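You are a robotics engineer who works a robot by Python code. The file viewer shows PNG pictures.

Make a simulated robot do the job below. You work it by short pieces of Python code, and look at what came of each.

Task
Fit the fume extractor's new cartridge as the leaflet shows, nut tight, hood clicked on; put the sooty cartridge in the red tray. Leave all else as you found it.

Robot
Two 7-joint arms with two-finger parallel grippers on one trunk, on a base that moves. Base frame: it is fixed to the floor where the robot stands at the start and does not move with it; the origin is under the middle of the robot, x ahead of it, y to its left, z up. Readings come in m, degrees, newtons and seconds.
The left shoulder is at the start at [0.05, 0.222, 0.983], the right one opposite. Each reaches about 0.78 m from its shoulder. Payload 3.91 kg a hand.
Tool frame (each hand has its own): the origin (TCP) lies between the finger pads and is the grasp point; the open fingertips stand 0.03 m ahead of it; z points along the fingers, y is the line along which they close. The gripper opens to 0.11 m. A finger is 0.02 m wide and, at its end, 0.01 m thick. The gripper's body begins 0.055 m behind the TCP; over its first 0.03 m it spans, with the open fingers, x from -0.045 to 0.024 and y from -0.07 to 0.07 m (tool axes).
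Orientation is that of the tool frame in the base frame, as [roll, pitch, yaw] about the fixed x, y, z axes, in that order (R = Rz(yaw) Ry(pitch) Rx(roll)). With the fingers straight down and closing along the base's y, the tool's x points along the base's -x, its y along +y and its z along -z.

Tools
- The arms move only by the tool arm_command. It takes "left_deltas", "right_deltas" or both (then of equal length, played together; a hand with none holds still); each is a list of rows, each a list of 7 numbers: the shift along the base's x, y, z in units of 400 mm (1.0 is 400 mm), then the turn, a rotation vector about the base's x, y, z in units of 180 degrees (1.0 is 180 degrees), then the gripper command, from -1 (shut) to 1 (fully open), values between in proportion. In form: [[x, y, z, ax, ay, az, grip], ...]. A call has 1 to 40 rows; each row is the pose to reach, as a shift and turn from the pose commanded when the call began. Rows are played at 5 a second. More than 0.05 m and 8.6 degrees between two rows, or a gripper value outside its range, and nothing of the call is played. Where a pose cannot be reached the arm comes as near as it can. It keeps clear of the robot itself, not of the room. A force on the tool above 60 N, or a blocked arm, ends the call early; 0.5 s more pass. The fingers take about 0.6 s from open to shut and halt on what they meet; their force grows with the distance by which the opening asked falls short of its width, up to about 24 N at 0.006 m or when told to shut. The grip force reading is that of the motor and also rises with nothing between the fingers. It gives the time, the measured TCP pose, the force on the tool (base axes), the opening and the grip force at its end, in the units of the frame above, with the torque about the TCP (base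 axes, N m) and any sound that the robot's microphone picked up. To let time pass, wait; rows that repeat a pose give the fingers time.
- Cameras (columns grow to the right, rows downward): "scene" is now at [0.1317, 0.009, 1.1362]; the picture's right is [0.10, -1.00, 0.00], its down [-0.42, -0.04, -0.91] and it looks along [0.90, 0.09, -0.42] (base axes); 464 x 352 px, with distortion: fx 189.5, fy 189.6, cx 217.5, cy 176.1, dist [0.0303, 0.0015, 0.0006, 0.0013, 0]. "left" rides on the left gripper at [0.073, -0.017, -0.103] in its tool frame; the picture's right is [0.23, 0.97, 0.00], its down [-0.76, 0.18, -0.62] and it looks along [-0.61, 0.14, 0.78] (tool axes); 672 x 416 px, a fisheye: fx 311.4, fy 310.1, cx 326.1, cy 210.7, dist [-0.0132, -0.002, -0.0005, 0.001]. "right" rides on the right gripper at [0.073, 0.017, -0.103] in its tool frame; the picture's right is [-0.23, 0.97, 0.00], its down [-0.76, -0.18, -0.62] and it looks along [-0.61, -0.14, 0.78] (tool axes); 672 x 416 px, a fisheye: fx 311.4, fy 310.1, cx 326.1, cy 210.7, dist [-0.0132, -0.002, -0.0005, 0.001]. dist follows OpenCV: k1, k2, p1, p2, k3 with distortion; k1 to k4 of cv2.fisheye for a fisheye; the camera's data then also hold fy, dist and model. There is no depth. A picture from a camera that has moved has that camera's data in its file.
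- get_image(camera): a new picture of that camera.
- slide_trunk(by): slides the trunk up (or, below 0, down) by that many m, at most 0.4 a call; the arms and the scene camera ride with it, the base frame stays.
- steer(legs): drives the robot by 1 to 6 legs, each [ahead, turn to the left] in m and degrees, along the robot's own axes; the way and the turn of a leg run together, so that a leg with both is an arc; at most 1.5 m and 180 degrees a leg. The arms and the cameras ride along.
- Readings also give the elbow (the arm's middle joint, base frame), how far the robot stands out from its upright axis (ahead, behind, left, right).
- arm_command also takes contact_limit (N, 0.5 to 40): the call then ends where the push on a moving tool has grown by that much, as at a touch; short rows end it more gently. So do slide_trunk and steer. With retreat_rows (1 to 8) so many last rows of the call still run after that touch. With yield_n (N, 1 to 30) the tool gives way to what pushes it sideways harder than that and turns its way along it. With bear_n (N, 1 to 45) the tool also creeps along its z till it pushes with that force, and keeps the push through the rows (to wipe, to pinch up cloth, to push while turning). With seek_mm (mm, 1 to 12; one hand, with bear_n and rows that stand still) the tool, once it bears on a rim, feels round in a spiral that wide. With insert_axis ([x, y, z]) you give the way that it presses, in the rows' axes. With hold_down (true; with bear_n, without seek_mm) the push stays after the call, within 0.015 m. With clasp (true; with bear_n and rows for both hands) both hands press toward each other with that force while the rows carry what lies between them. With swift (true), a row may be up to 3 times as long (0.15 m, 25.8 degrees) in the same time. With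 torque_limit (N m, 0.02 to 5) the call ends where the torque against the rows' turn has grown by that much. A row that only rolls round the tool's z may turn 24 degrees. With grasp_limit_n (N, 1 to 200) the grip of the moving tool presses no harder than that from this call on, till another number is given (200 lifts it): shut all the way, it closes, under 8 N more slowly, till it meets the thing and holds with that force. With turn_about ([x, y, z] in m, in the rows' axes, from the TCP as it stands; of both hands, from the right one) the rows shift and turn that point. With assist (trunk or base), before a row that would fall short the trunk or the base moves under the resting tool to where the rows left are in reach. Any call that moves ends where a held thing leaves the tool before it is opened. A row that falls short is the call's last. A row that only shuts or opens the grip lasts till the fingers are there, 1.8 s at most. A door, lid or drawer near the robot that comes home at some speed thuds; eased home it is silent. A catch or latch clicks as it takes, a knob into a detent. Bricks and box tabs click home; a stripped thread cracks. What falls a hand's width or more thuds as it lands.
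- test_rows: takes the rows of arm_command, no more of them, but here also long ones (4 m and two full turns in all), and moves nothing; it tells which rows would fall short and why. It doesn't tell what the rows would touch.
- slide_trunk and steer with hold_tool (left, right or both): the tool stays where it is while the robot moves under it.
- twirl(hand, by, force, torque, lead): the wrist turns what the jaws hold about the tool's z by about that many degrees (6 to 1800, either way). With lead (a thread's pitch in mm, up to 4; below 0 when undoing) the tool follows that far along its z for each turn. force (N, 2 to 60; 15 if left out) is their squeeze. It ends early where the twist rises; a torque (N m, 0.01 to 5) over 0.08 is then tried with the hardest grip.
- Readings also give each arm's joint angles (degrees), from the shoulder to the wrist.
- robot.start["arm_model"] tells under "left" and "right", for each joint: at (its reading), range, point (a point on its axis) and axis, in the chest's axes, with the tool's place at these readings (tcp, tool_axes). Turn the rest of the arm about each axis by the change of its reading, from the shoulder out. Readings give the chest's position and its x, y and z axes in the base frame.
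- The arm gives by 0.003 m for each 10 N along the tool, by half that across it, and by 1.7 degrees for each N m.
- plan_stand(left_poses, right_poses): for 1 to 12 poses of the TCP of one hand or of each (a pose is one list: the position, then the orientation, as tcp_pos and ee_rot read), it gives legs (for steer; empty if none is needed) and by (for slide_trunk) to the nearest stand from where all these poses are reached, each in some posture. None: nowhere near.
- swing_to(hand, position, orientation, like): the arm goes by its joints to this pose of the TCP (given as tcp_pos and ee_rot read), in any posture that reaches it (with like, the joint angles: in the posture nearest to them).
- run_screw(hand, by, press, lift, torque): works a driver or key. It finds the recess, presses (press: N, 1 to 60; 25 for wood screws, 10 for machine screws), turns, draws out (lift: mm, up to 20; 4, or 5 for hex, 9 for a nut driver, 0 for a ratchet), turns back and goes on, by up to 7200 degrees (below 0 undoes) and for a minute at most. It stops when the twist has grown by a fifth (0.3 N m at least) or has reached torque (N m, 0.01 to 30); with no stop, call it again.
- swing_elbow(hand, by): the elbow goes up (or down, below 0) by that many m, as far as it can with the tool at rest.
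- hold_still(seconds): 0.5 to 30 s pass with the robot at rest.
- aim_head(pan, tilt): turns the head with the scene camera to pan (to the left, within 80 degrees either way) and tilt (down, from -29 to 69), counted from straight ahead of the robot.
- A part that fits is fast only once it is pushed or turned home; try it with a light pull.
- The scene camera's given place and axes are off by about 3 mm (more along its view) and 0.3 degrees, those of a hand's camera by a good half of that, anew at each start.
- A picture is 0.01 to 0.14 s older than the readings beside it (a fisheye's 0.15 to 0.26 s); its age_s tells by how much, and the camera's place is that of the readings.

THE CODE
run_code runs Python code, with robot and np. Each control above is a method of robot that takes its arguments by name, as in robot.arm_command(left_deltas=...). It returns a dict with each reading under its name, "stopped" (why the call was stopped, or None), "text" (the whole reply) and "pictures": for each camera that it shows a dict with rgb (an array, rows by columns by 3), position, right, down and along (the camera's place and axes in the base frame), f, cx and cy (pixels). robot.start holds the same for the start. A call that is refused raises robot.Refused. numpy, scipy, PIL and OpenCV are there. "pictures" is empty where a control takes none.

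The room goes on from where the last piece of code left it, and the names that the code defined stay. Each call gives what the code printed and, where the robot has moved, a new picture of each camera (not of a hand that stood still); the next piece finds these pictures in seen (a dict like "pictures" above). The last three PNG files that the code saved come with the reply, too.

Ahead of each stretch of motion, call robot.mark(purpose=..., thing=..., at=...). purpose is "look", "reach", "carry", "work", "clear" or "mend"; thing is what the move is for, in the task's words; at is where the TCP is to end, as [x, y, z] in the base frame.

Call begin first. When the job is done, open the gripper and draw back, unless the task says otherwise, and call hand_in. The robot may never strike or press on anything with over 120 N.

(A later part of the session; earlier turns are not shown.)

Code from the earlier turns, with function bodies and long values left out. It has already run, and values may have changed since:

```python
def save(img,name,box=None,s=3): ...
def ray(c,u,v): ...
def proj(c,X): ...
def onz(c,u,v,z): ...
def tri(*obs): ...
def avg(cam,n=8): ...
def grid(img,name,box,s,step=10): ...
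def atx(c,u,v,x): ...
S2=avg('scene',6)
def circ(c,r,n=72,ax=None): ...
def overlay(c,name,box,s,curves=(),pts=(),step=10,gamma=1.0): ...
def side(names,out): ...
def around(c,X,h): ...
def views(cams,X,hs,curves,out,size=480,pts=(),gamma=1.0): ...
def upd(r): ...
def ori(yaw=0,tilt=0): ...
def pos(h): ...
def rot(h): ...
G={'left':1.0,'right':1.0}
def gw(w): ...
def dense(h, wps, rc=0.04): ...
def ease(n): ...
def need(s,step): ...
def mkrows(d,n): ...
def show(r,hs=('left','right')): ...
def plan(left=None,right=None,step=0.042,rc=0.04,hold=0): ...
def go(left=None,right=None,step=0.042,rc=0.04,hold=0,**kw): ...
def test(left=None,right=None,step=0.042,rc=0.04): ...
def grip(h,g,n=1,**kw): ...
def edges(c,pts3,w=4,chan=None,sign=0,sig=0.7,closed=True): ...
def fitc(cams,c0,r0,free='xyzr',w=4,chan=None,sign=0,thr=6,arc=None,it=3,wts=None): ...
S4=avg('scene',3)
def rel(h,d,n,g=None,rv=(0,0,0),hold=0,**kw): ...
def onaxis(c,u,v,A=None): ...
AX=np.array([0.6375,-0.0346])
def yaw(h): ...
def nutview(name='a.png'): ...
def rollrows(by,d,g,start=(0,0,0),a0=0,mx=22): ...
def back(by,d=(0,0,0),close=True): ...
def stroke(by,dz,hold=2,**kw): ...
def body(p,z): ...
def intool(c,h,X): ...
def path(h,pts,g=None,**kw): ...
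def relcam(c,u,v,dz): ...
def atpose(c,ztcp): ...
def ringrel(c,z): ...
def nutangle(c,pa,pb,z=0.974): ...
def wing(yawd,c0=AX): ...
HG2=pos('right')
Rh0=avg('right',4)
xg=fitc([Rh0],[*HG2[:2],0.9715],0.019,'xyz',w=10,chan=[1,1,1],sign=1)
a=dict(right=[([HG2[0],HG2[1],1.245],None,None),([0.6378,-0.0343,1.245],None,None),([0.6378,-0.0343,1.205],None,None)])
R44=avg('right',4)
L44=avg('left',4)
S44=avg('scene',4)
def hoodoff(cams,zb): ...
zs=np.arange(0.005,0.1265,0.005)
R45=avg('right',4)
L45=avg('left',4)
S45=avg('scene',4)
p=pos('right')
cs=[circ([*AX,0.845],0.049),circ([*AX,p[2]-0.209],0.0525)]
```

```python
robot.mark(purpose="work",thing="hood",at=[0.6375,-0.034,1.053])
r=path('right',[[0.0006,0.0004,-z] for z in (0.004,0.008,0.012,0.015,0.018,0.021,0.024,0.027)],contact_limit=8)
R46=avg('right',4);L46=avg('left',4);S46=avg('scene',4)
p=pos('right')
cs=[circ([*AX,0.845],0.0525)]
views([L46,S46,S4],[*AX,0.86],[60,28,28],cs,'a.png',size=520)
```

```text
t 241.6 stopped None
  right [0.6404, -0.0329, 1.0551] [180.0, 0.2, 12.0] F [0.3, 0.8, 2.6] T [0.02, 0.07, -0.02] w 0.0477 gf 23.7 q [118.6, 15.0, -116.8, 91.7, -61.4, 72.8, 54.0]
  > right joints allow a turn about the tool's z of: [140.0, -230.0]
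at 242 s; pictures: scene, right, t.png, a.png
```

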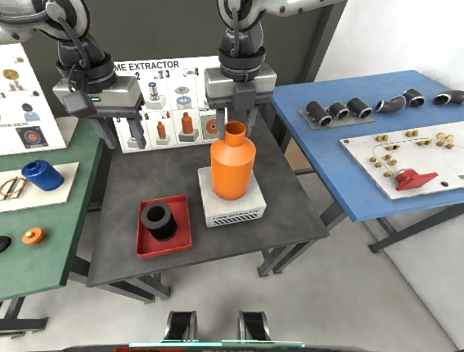

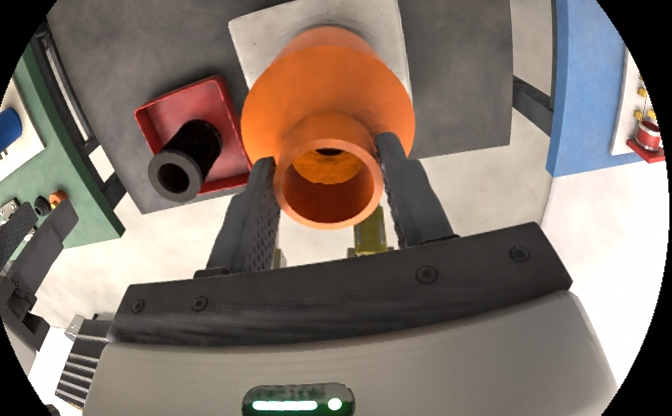

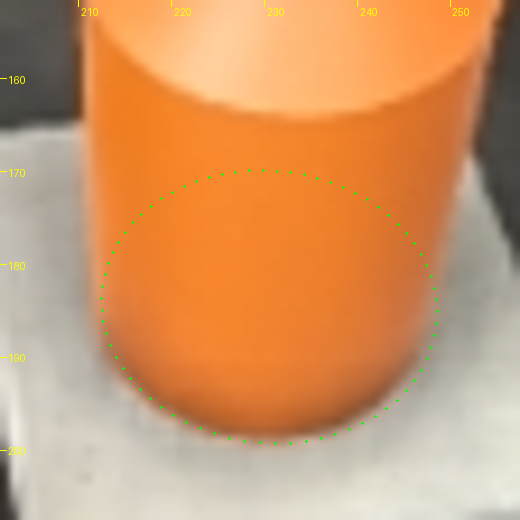

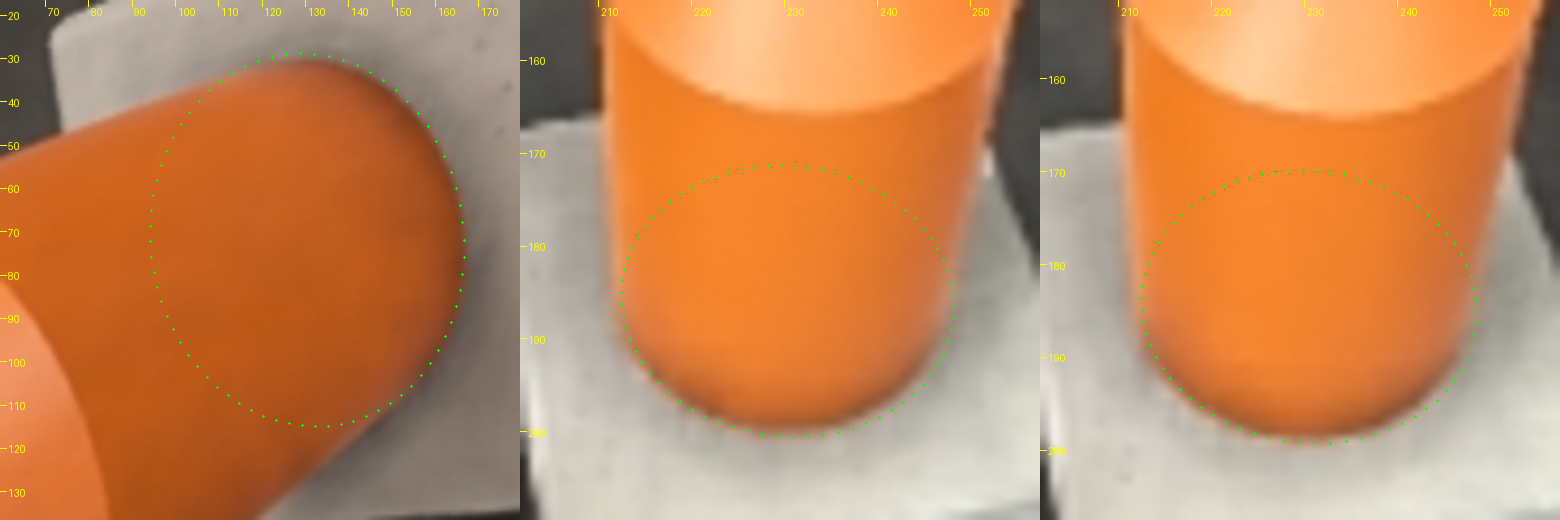

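```python
r=path('right',[[0,0,-z] for z in np.arange(0.0015,0.0136,0.0015)],contact_limit=28)
R47=avg('right',4);L47=avg('left',4);S47=avg('scene',4)
views([L46,L47],[*AX,0.86],[60,60],cs,'a.png',size=600)
xg2=fitc([R47],[*pos('right')[:2],1.051],0.019,'xyz',w=10,chan=[1,1,1],sign=1);print(xg2[:3]-R47['position'])
```

```text
t 243.8 stopped None
  right [0.6386, -0.0334, 1.0526] [-179.9, -0.4, 11.8] F [-1.3, -1.1, 26.0] T [-0.17, 0.07, 0.0] w 0.0476 gf 24.1 q [118.4, 15.2, -116.9, 92.0, -62.0, 72.1, 54.4]
  > right joints allow a turn about the tool's z of: [140.0, -230.0]
  > heard: snap
fit [ 0.6397 -0.0351  1.05    0.019 ] rms 0.45 med 0.13 n 71
[-0.0725  0.0011 -0.1066]
at 244 s; pictures: scene, t.png, a.png
```

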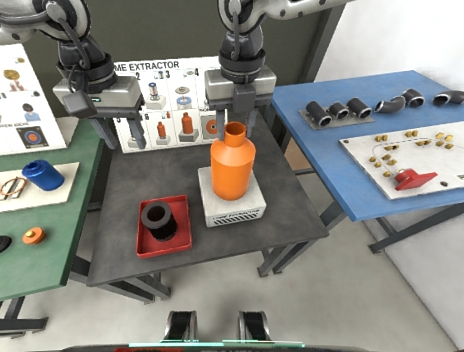

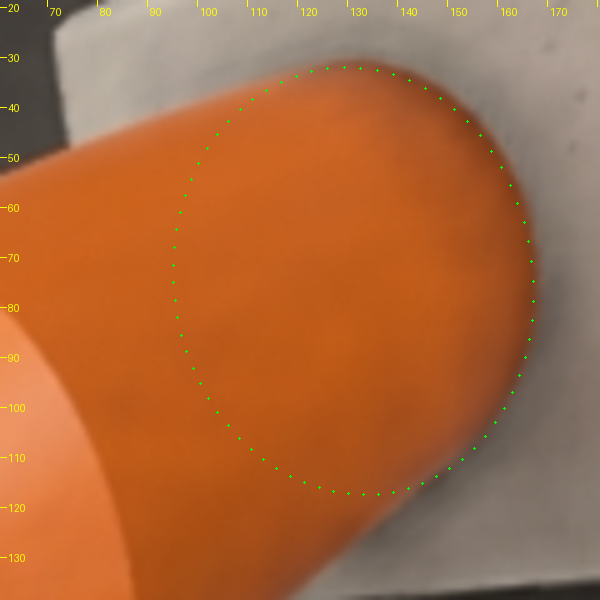

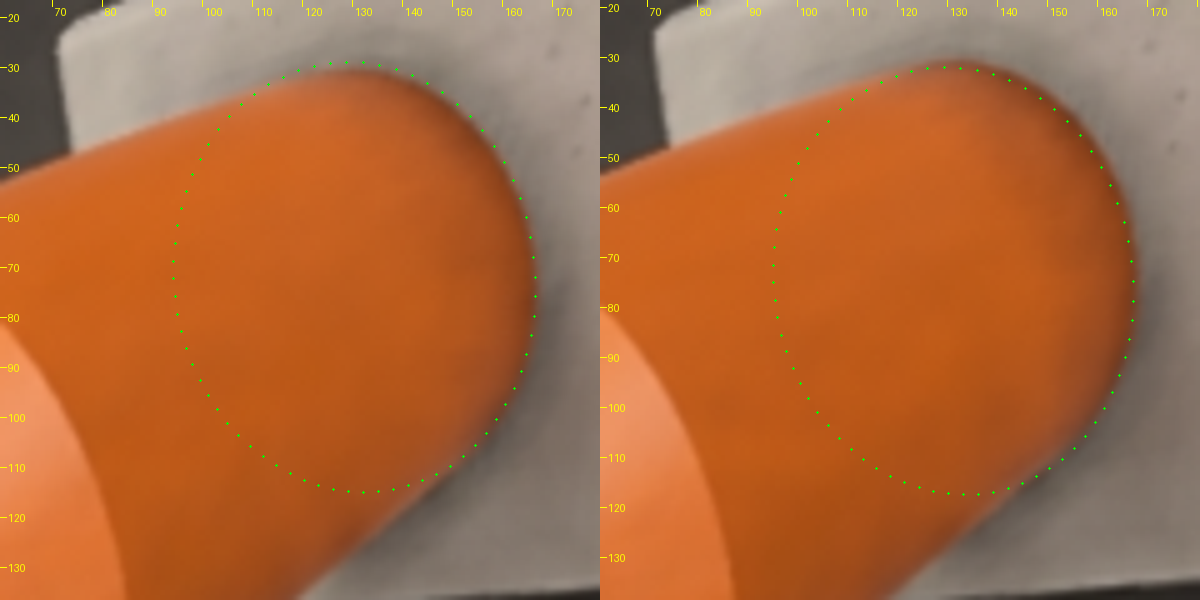

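```python
r=path('right',[[0,0,z] for z in (0.004,0.008,0.011,0.013,0.0145,0.0145,0.0145,0.0145)])
R48=avg('right',4);L48=avg('left',4)
side([overlay(c,'/tmp/t.png',(90,15,190,135),6).copy() for c in (L47,L48)],'a.png')
```

```text
t 245.5 stopped None
  right [0.6387, -0.0334, 1.0526] [-179.9, 0.0, 12.0] F [-2.6, 2.0, -2.6] T [0.05, -0.25, -0.03] w 0.0479 gf 23.8 q [118.5, 15.3, -116.8, 92.2, -61.9, 72.3, 54.4]
  > right joints allow a turn about the tool's z of: [140.0, -230.0]
at 246 s; pictures: scene, t.png, a.png
```

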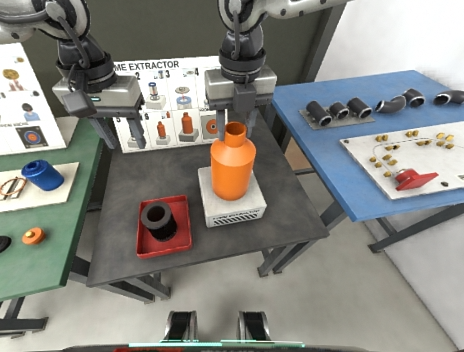

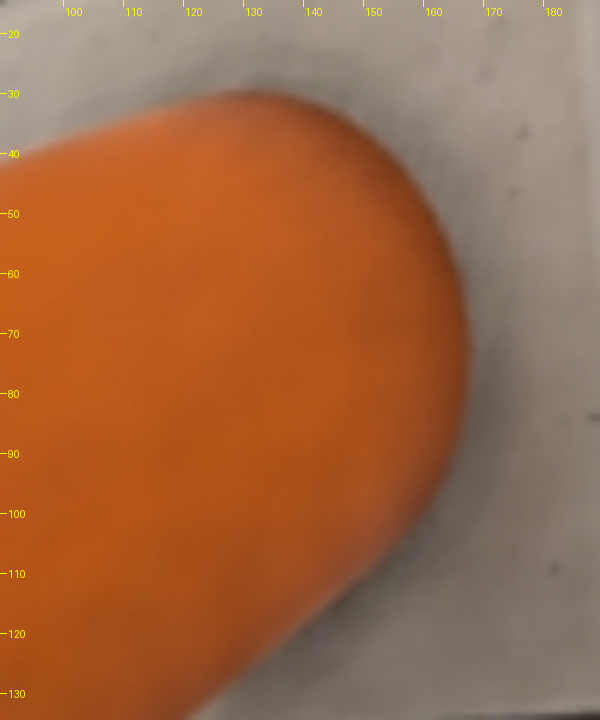

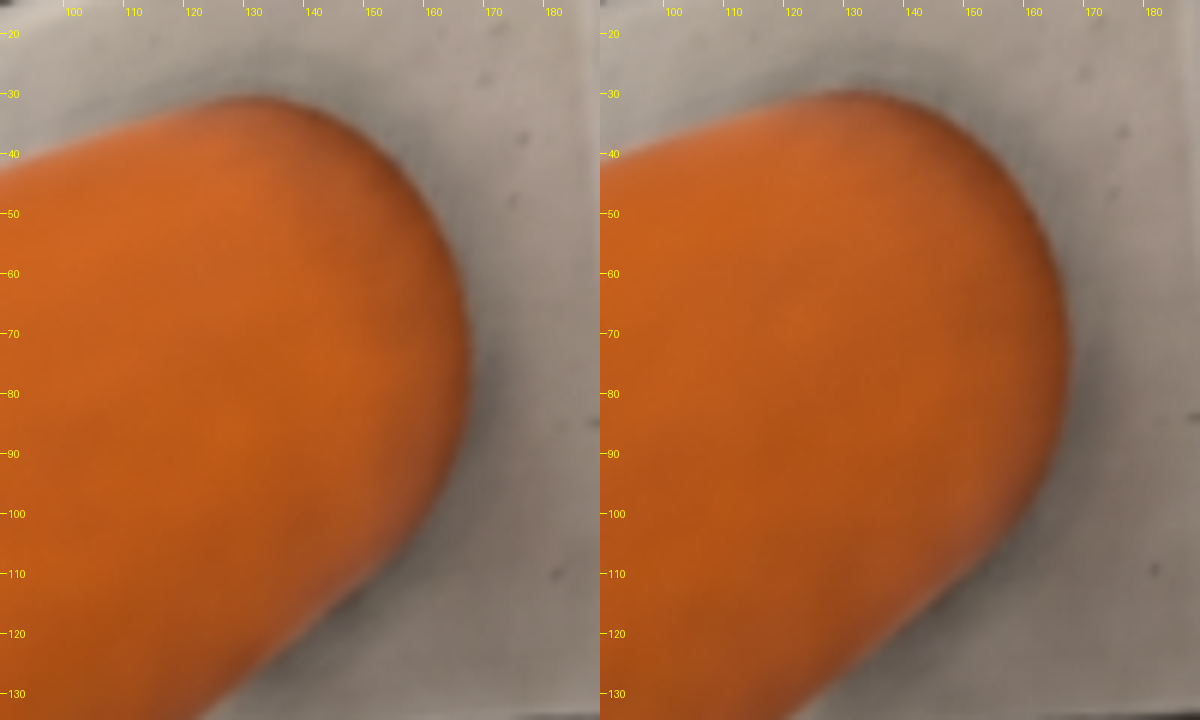

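```python
r=path('right',[[0,0,z] for z in (0.001,0.002,0.002,0.002,0.002)])
L49=avg('left',4)
side([overlay(c,'/tmp/t.png',(90,15,190,135),6).copy() for c in (L48,L49)],'a.png')
```

```text
t 246.6 stopped None
  right [0.6387, -0.0334, 1.0526] [-179.9, 0.0, 12.0] F [-0.4, 4.3, -9.0] T [0.08, -0.24, -0.04] w 0.0479 gf 23.9 q [118.6, 15.3, -116.7, 92.4, -61.9, 72.3, 54.5]
  > right joints allow a turn about the tool's z of: [140.0, -230.0]
at 247 s; pictures: scene, t.png, a.png
```

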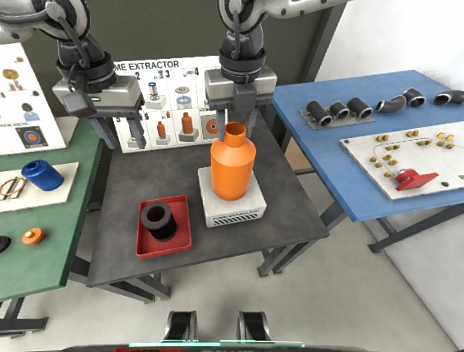

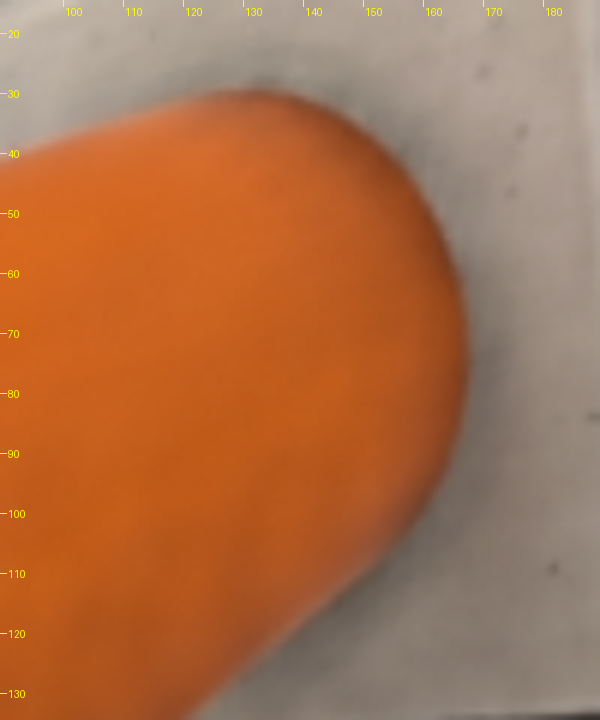

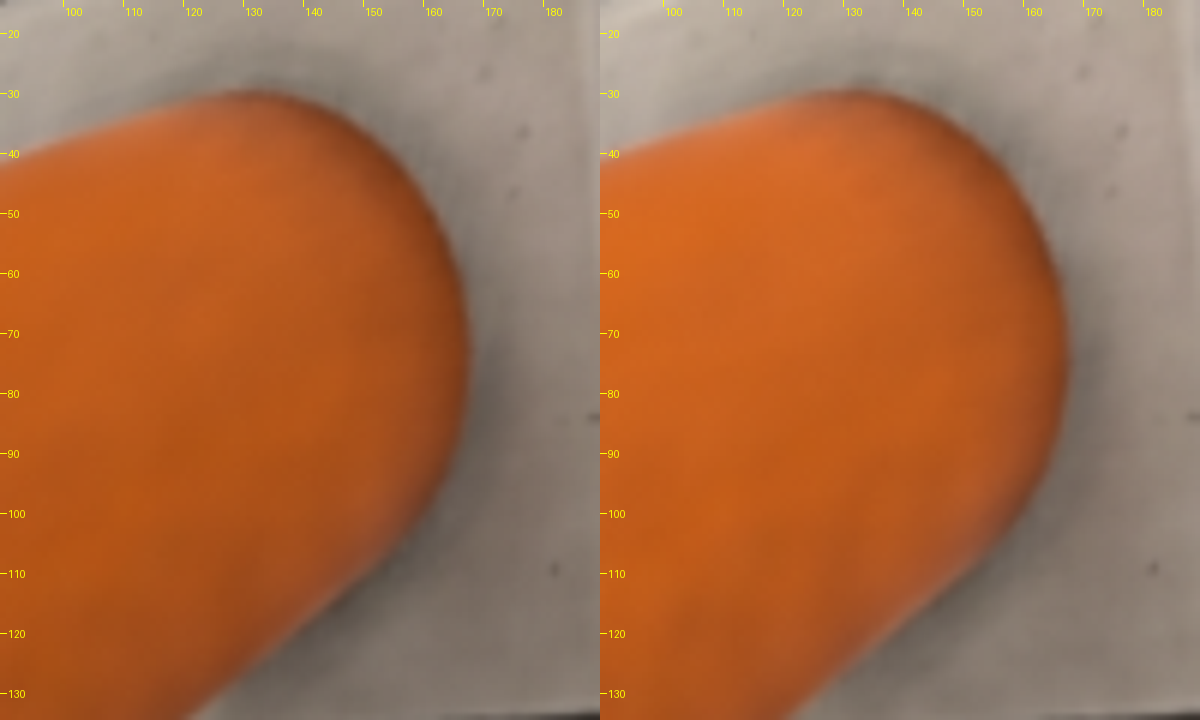

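```python
robot.mark(purpose="clear",thing="hood",at=[0.56,-0.2,1.17])
g=gw(0.085)
r=upd(robot.arm_command(right_deltas=[[0,0,-0.003/0.4,0,0,0,-1],[0,0,-0.003/0.4,0,0,0,g]]));G['right']=g;show(r,['right'])
a=dict(right=[([0.6387,-0.0334,1.15],None,1.0),([0.57,-0.2,1.18],None,None)],left=[([0.58,0.22,1.15],None,1.0)])
test(**a)
r=go(**a,hold=1)
Sf=avg('scene',5)
side([overlay(S2,'/tmp/t.png',(80,40,340,300),3,step=20).copy(),overlay(Sf,'/tmp/t.png',(80,40,340,300),3,step=20).copy()],'a.png')
Lf=avg('left',4);Rf=avg('right',4)
xf=fitc([Lf,Rf,Sf],[*AX,1.05],0.019,'xyz',w=4,chan=[1,1,1],sign=1)
```

```text
t 247.3 stopped None
  right [0.6398, -0.0343, 1.0507] [-179.9, -0.1, 11.9] F [0.3, -0.2, 0.2] T [-0.02, 0.02, 0.04] w 0.0846 gf 0.1 q [118.4, 15.3, -116.8, 92.3, -62.1, 72.2, 54.5]
  > right joints allow a turn about the tool's z of: [140.0, -230.0]
every row is in reach
t 249.5 stopped None
  left [0.5813, 0.2202, 1.1505] [179.9, 0.0, 179.9] F [0.4, 0.5, -0.2] T [0.0, 0.01, 0.01] w 0.1078 gf 0.1 q [116.0, 53.5, -91.9, 110.9, -68.5, 102.1, -120.9]
  right [0.5704, -0.2002, 1.1815] [-179.7, 0.0, 11.9] F [0.6, -0.3, 0.5] T [-0.02, 0.02, -0.03] w 0.1096 gf 0.0 q [138.8, 48.2, -113.9, 109.9, -55.9, 93.3, 44.3]
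  > left joints allow a turn about the tool's z of: [50.0, -310.0]
  > right joints allow a turn about the tool's z of: [140.0, -220.0]
fit [ 0.6366 -0.036   1.0467  0.019 ] rms 0.84 med 0.63 n 192
at 250 s; pictures: scene, right, left, t.png, a.png
```

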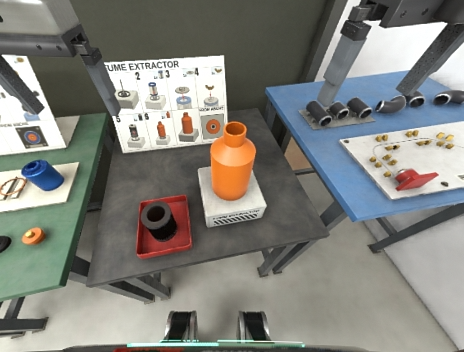

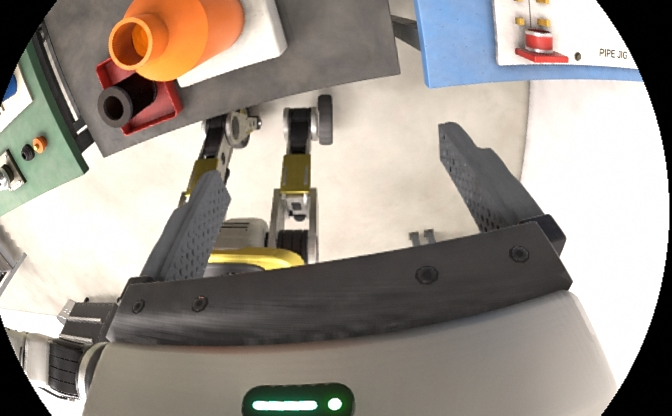

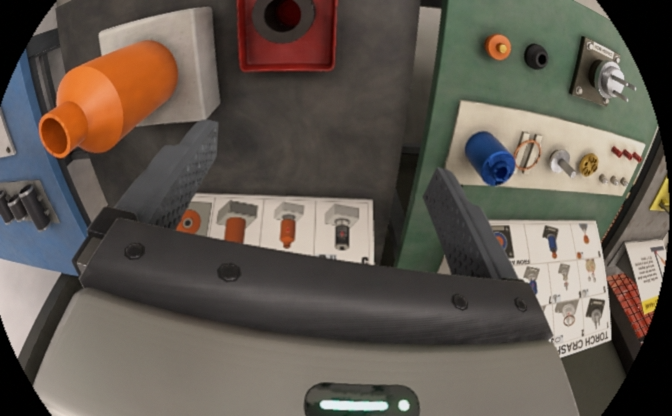

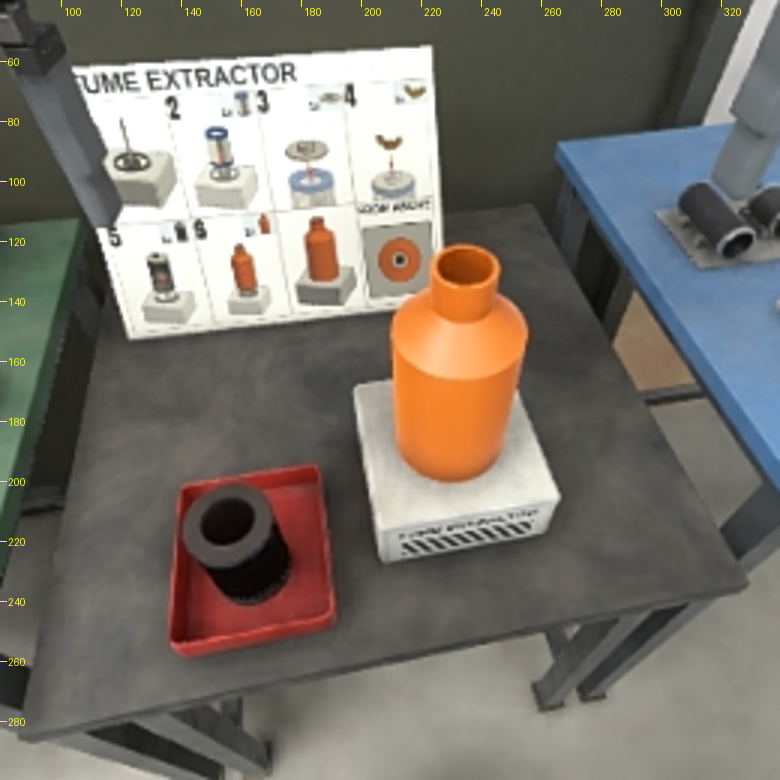

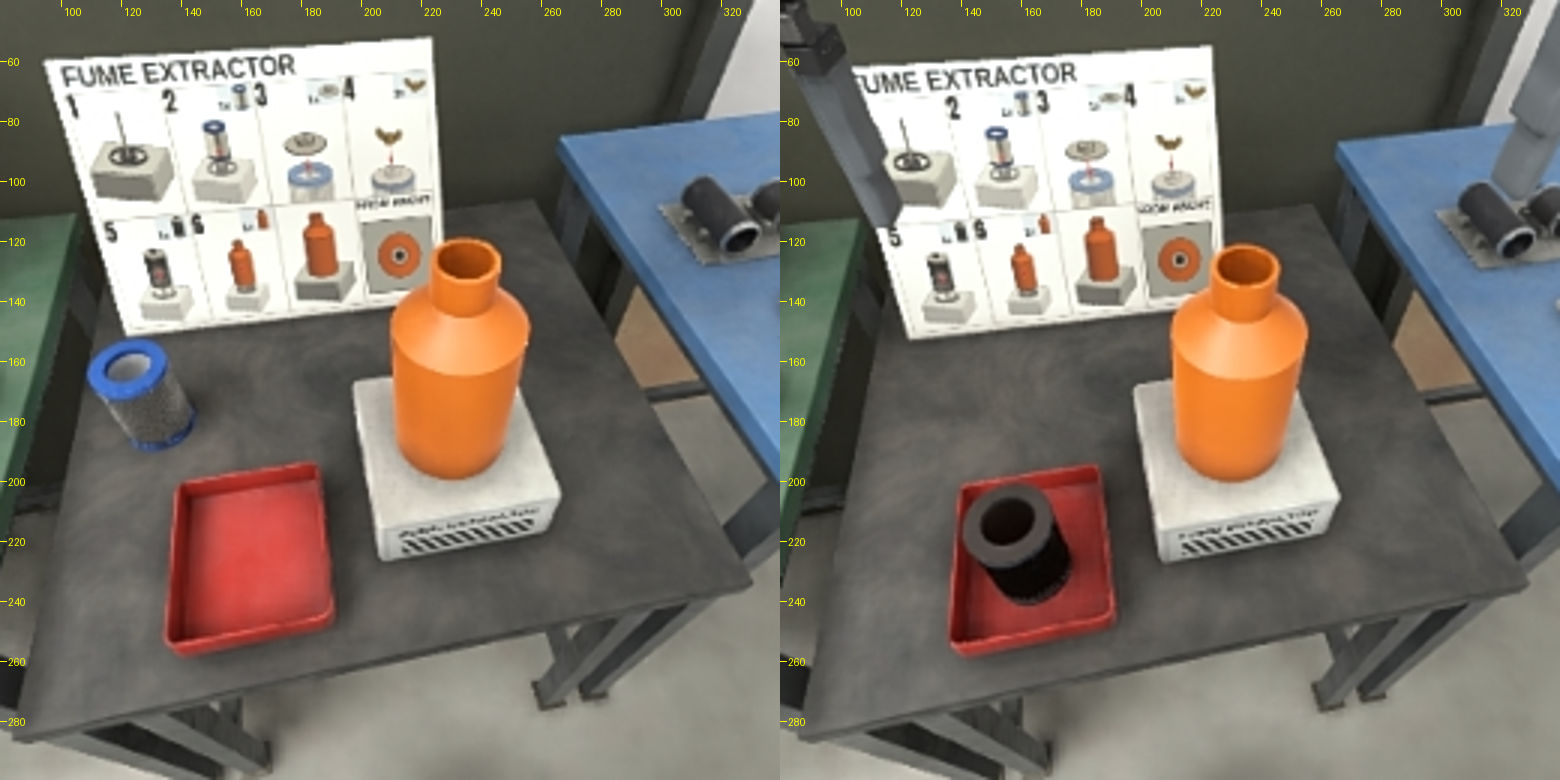

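Request:
hand_in()

```text
Handed in.
```

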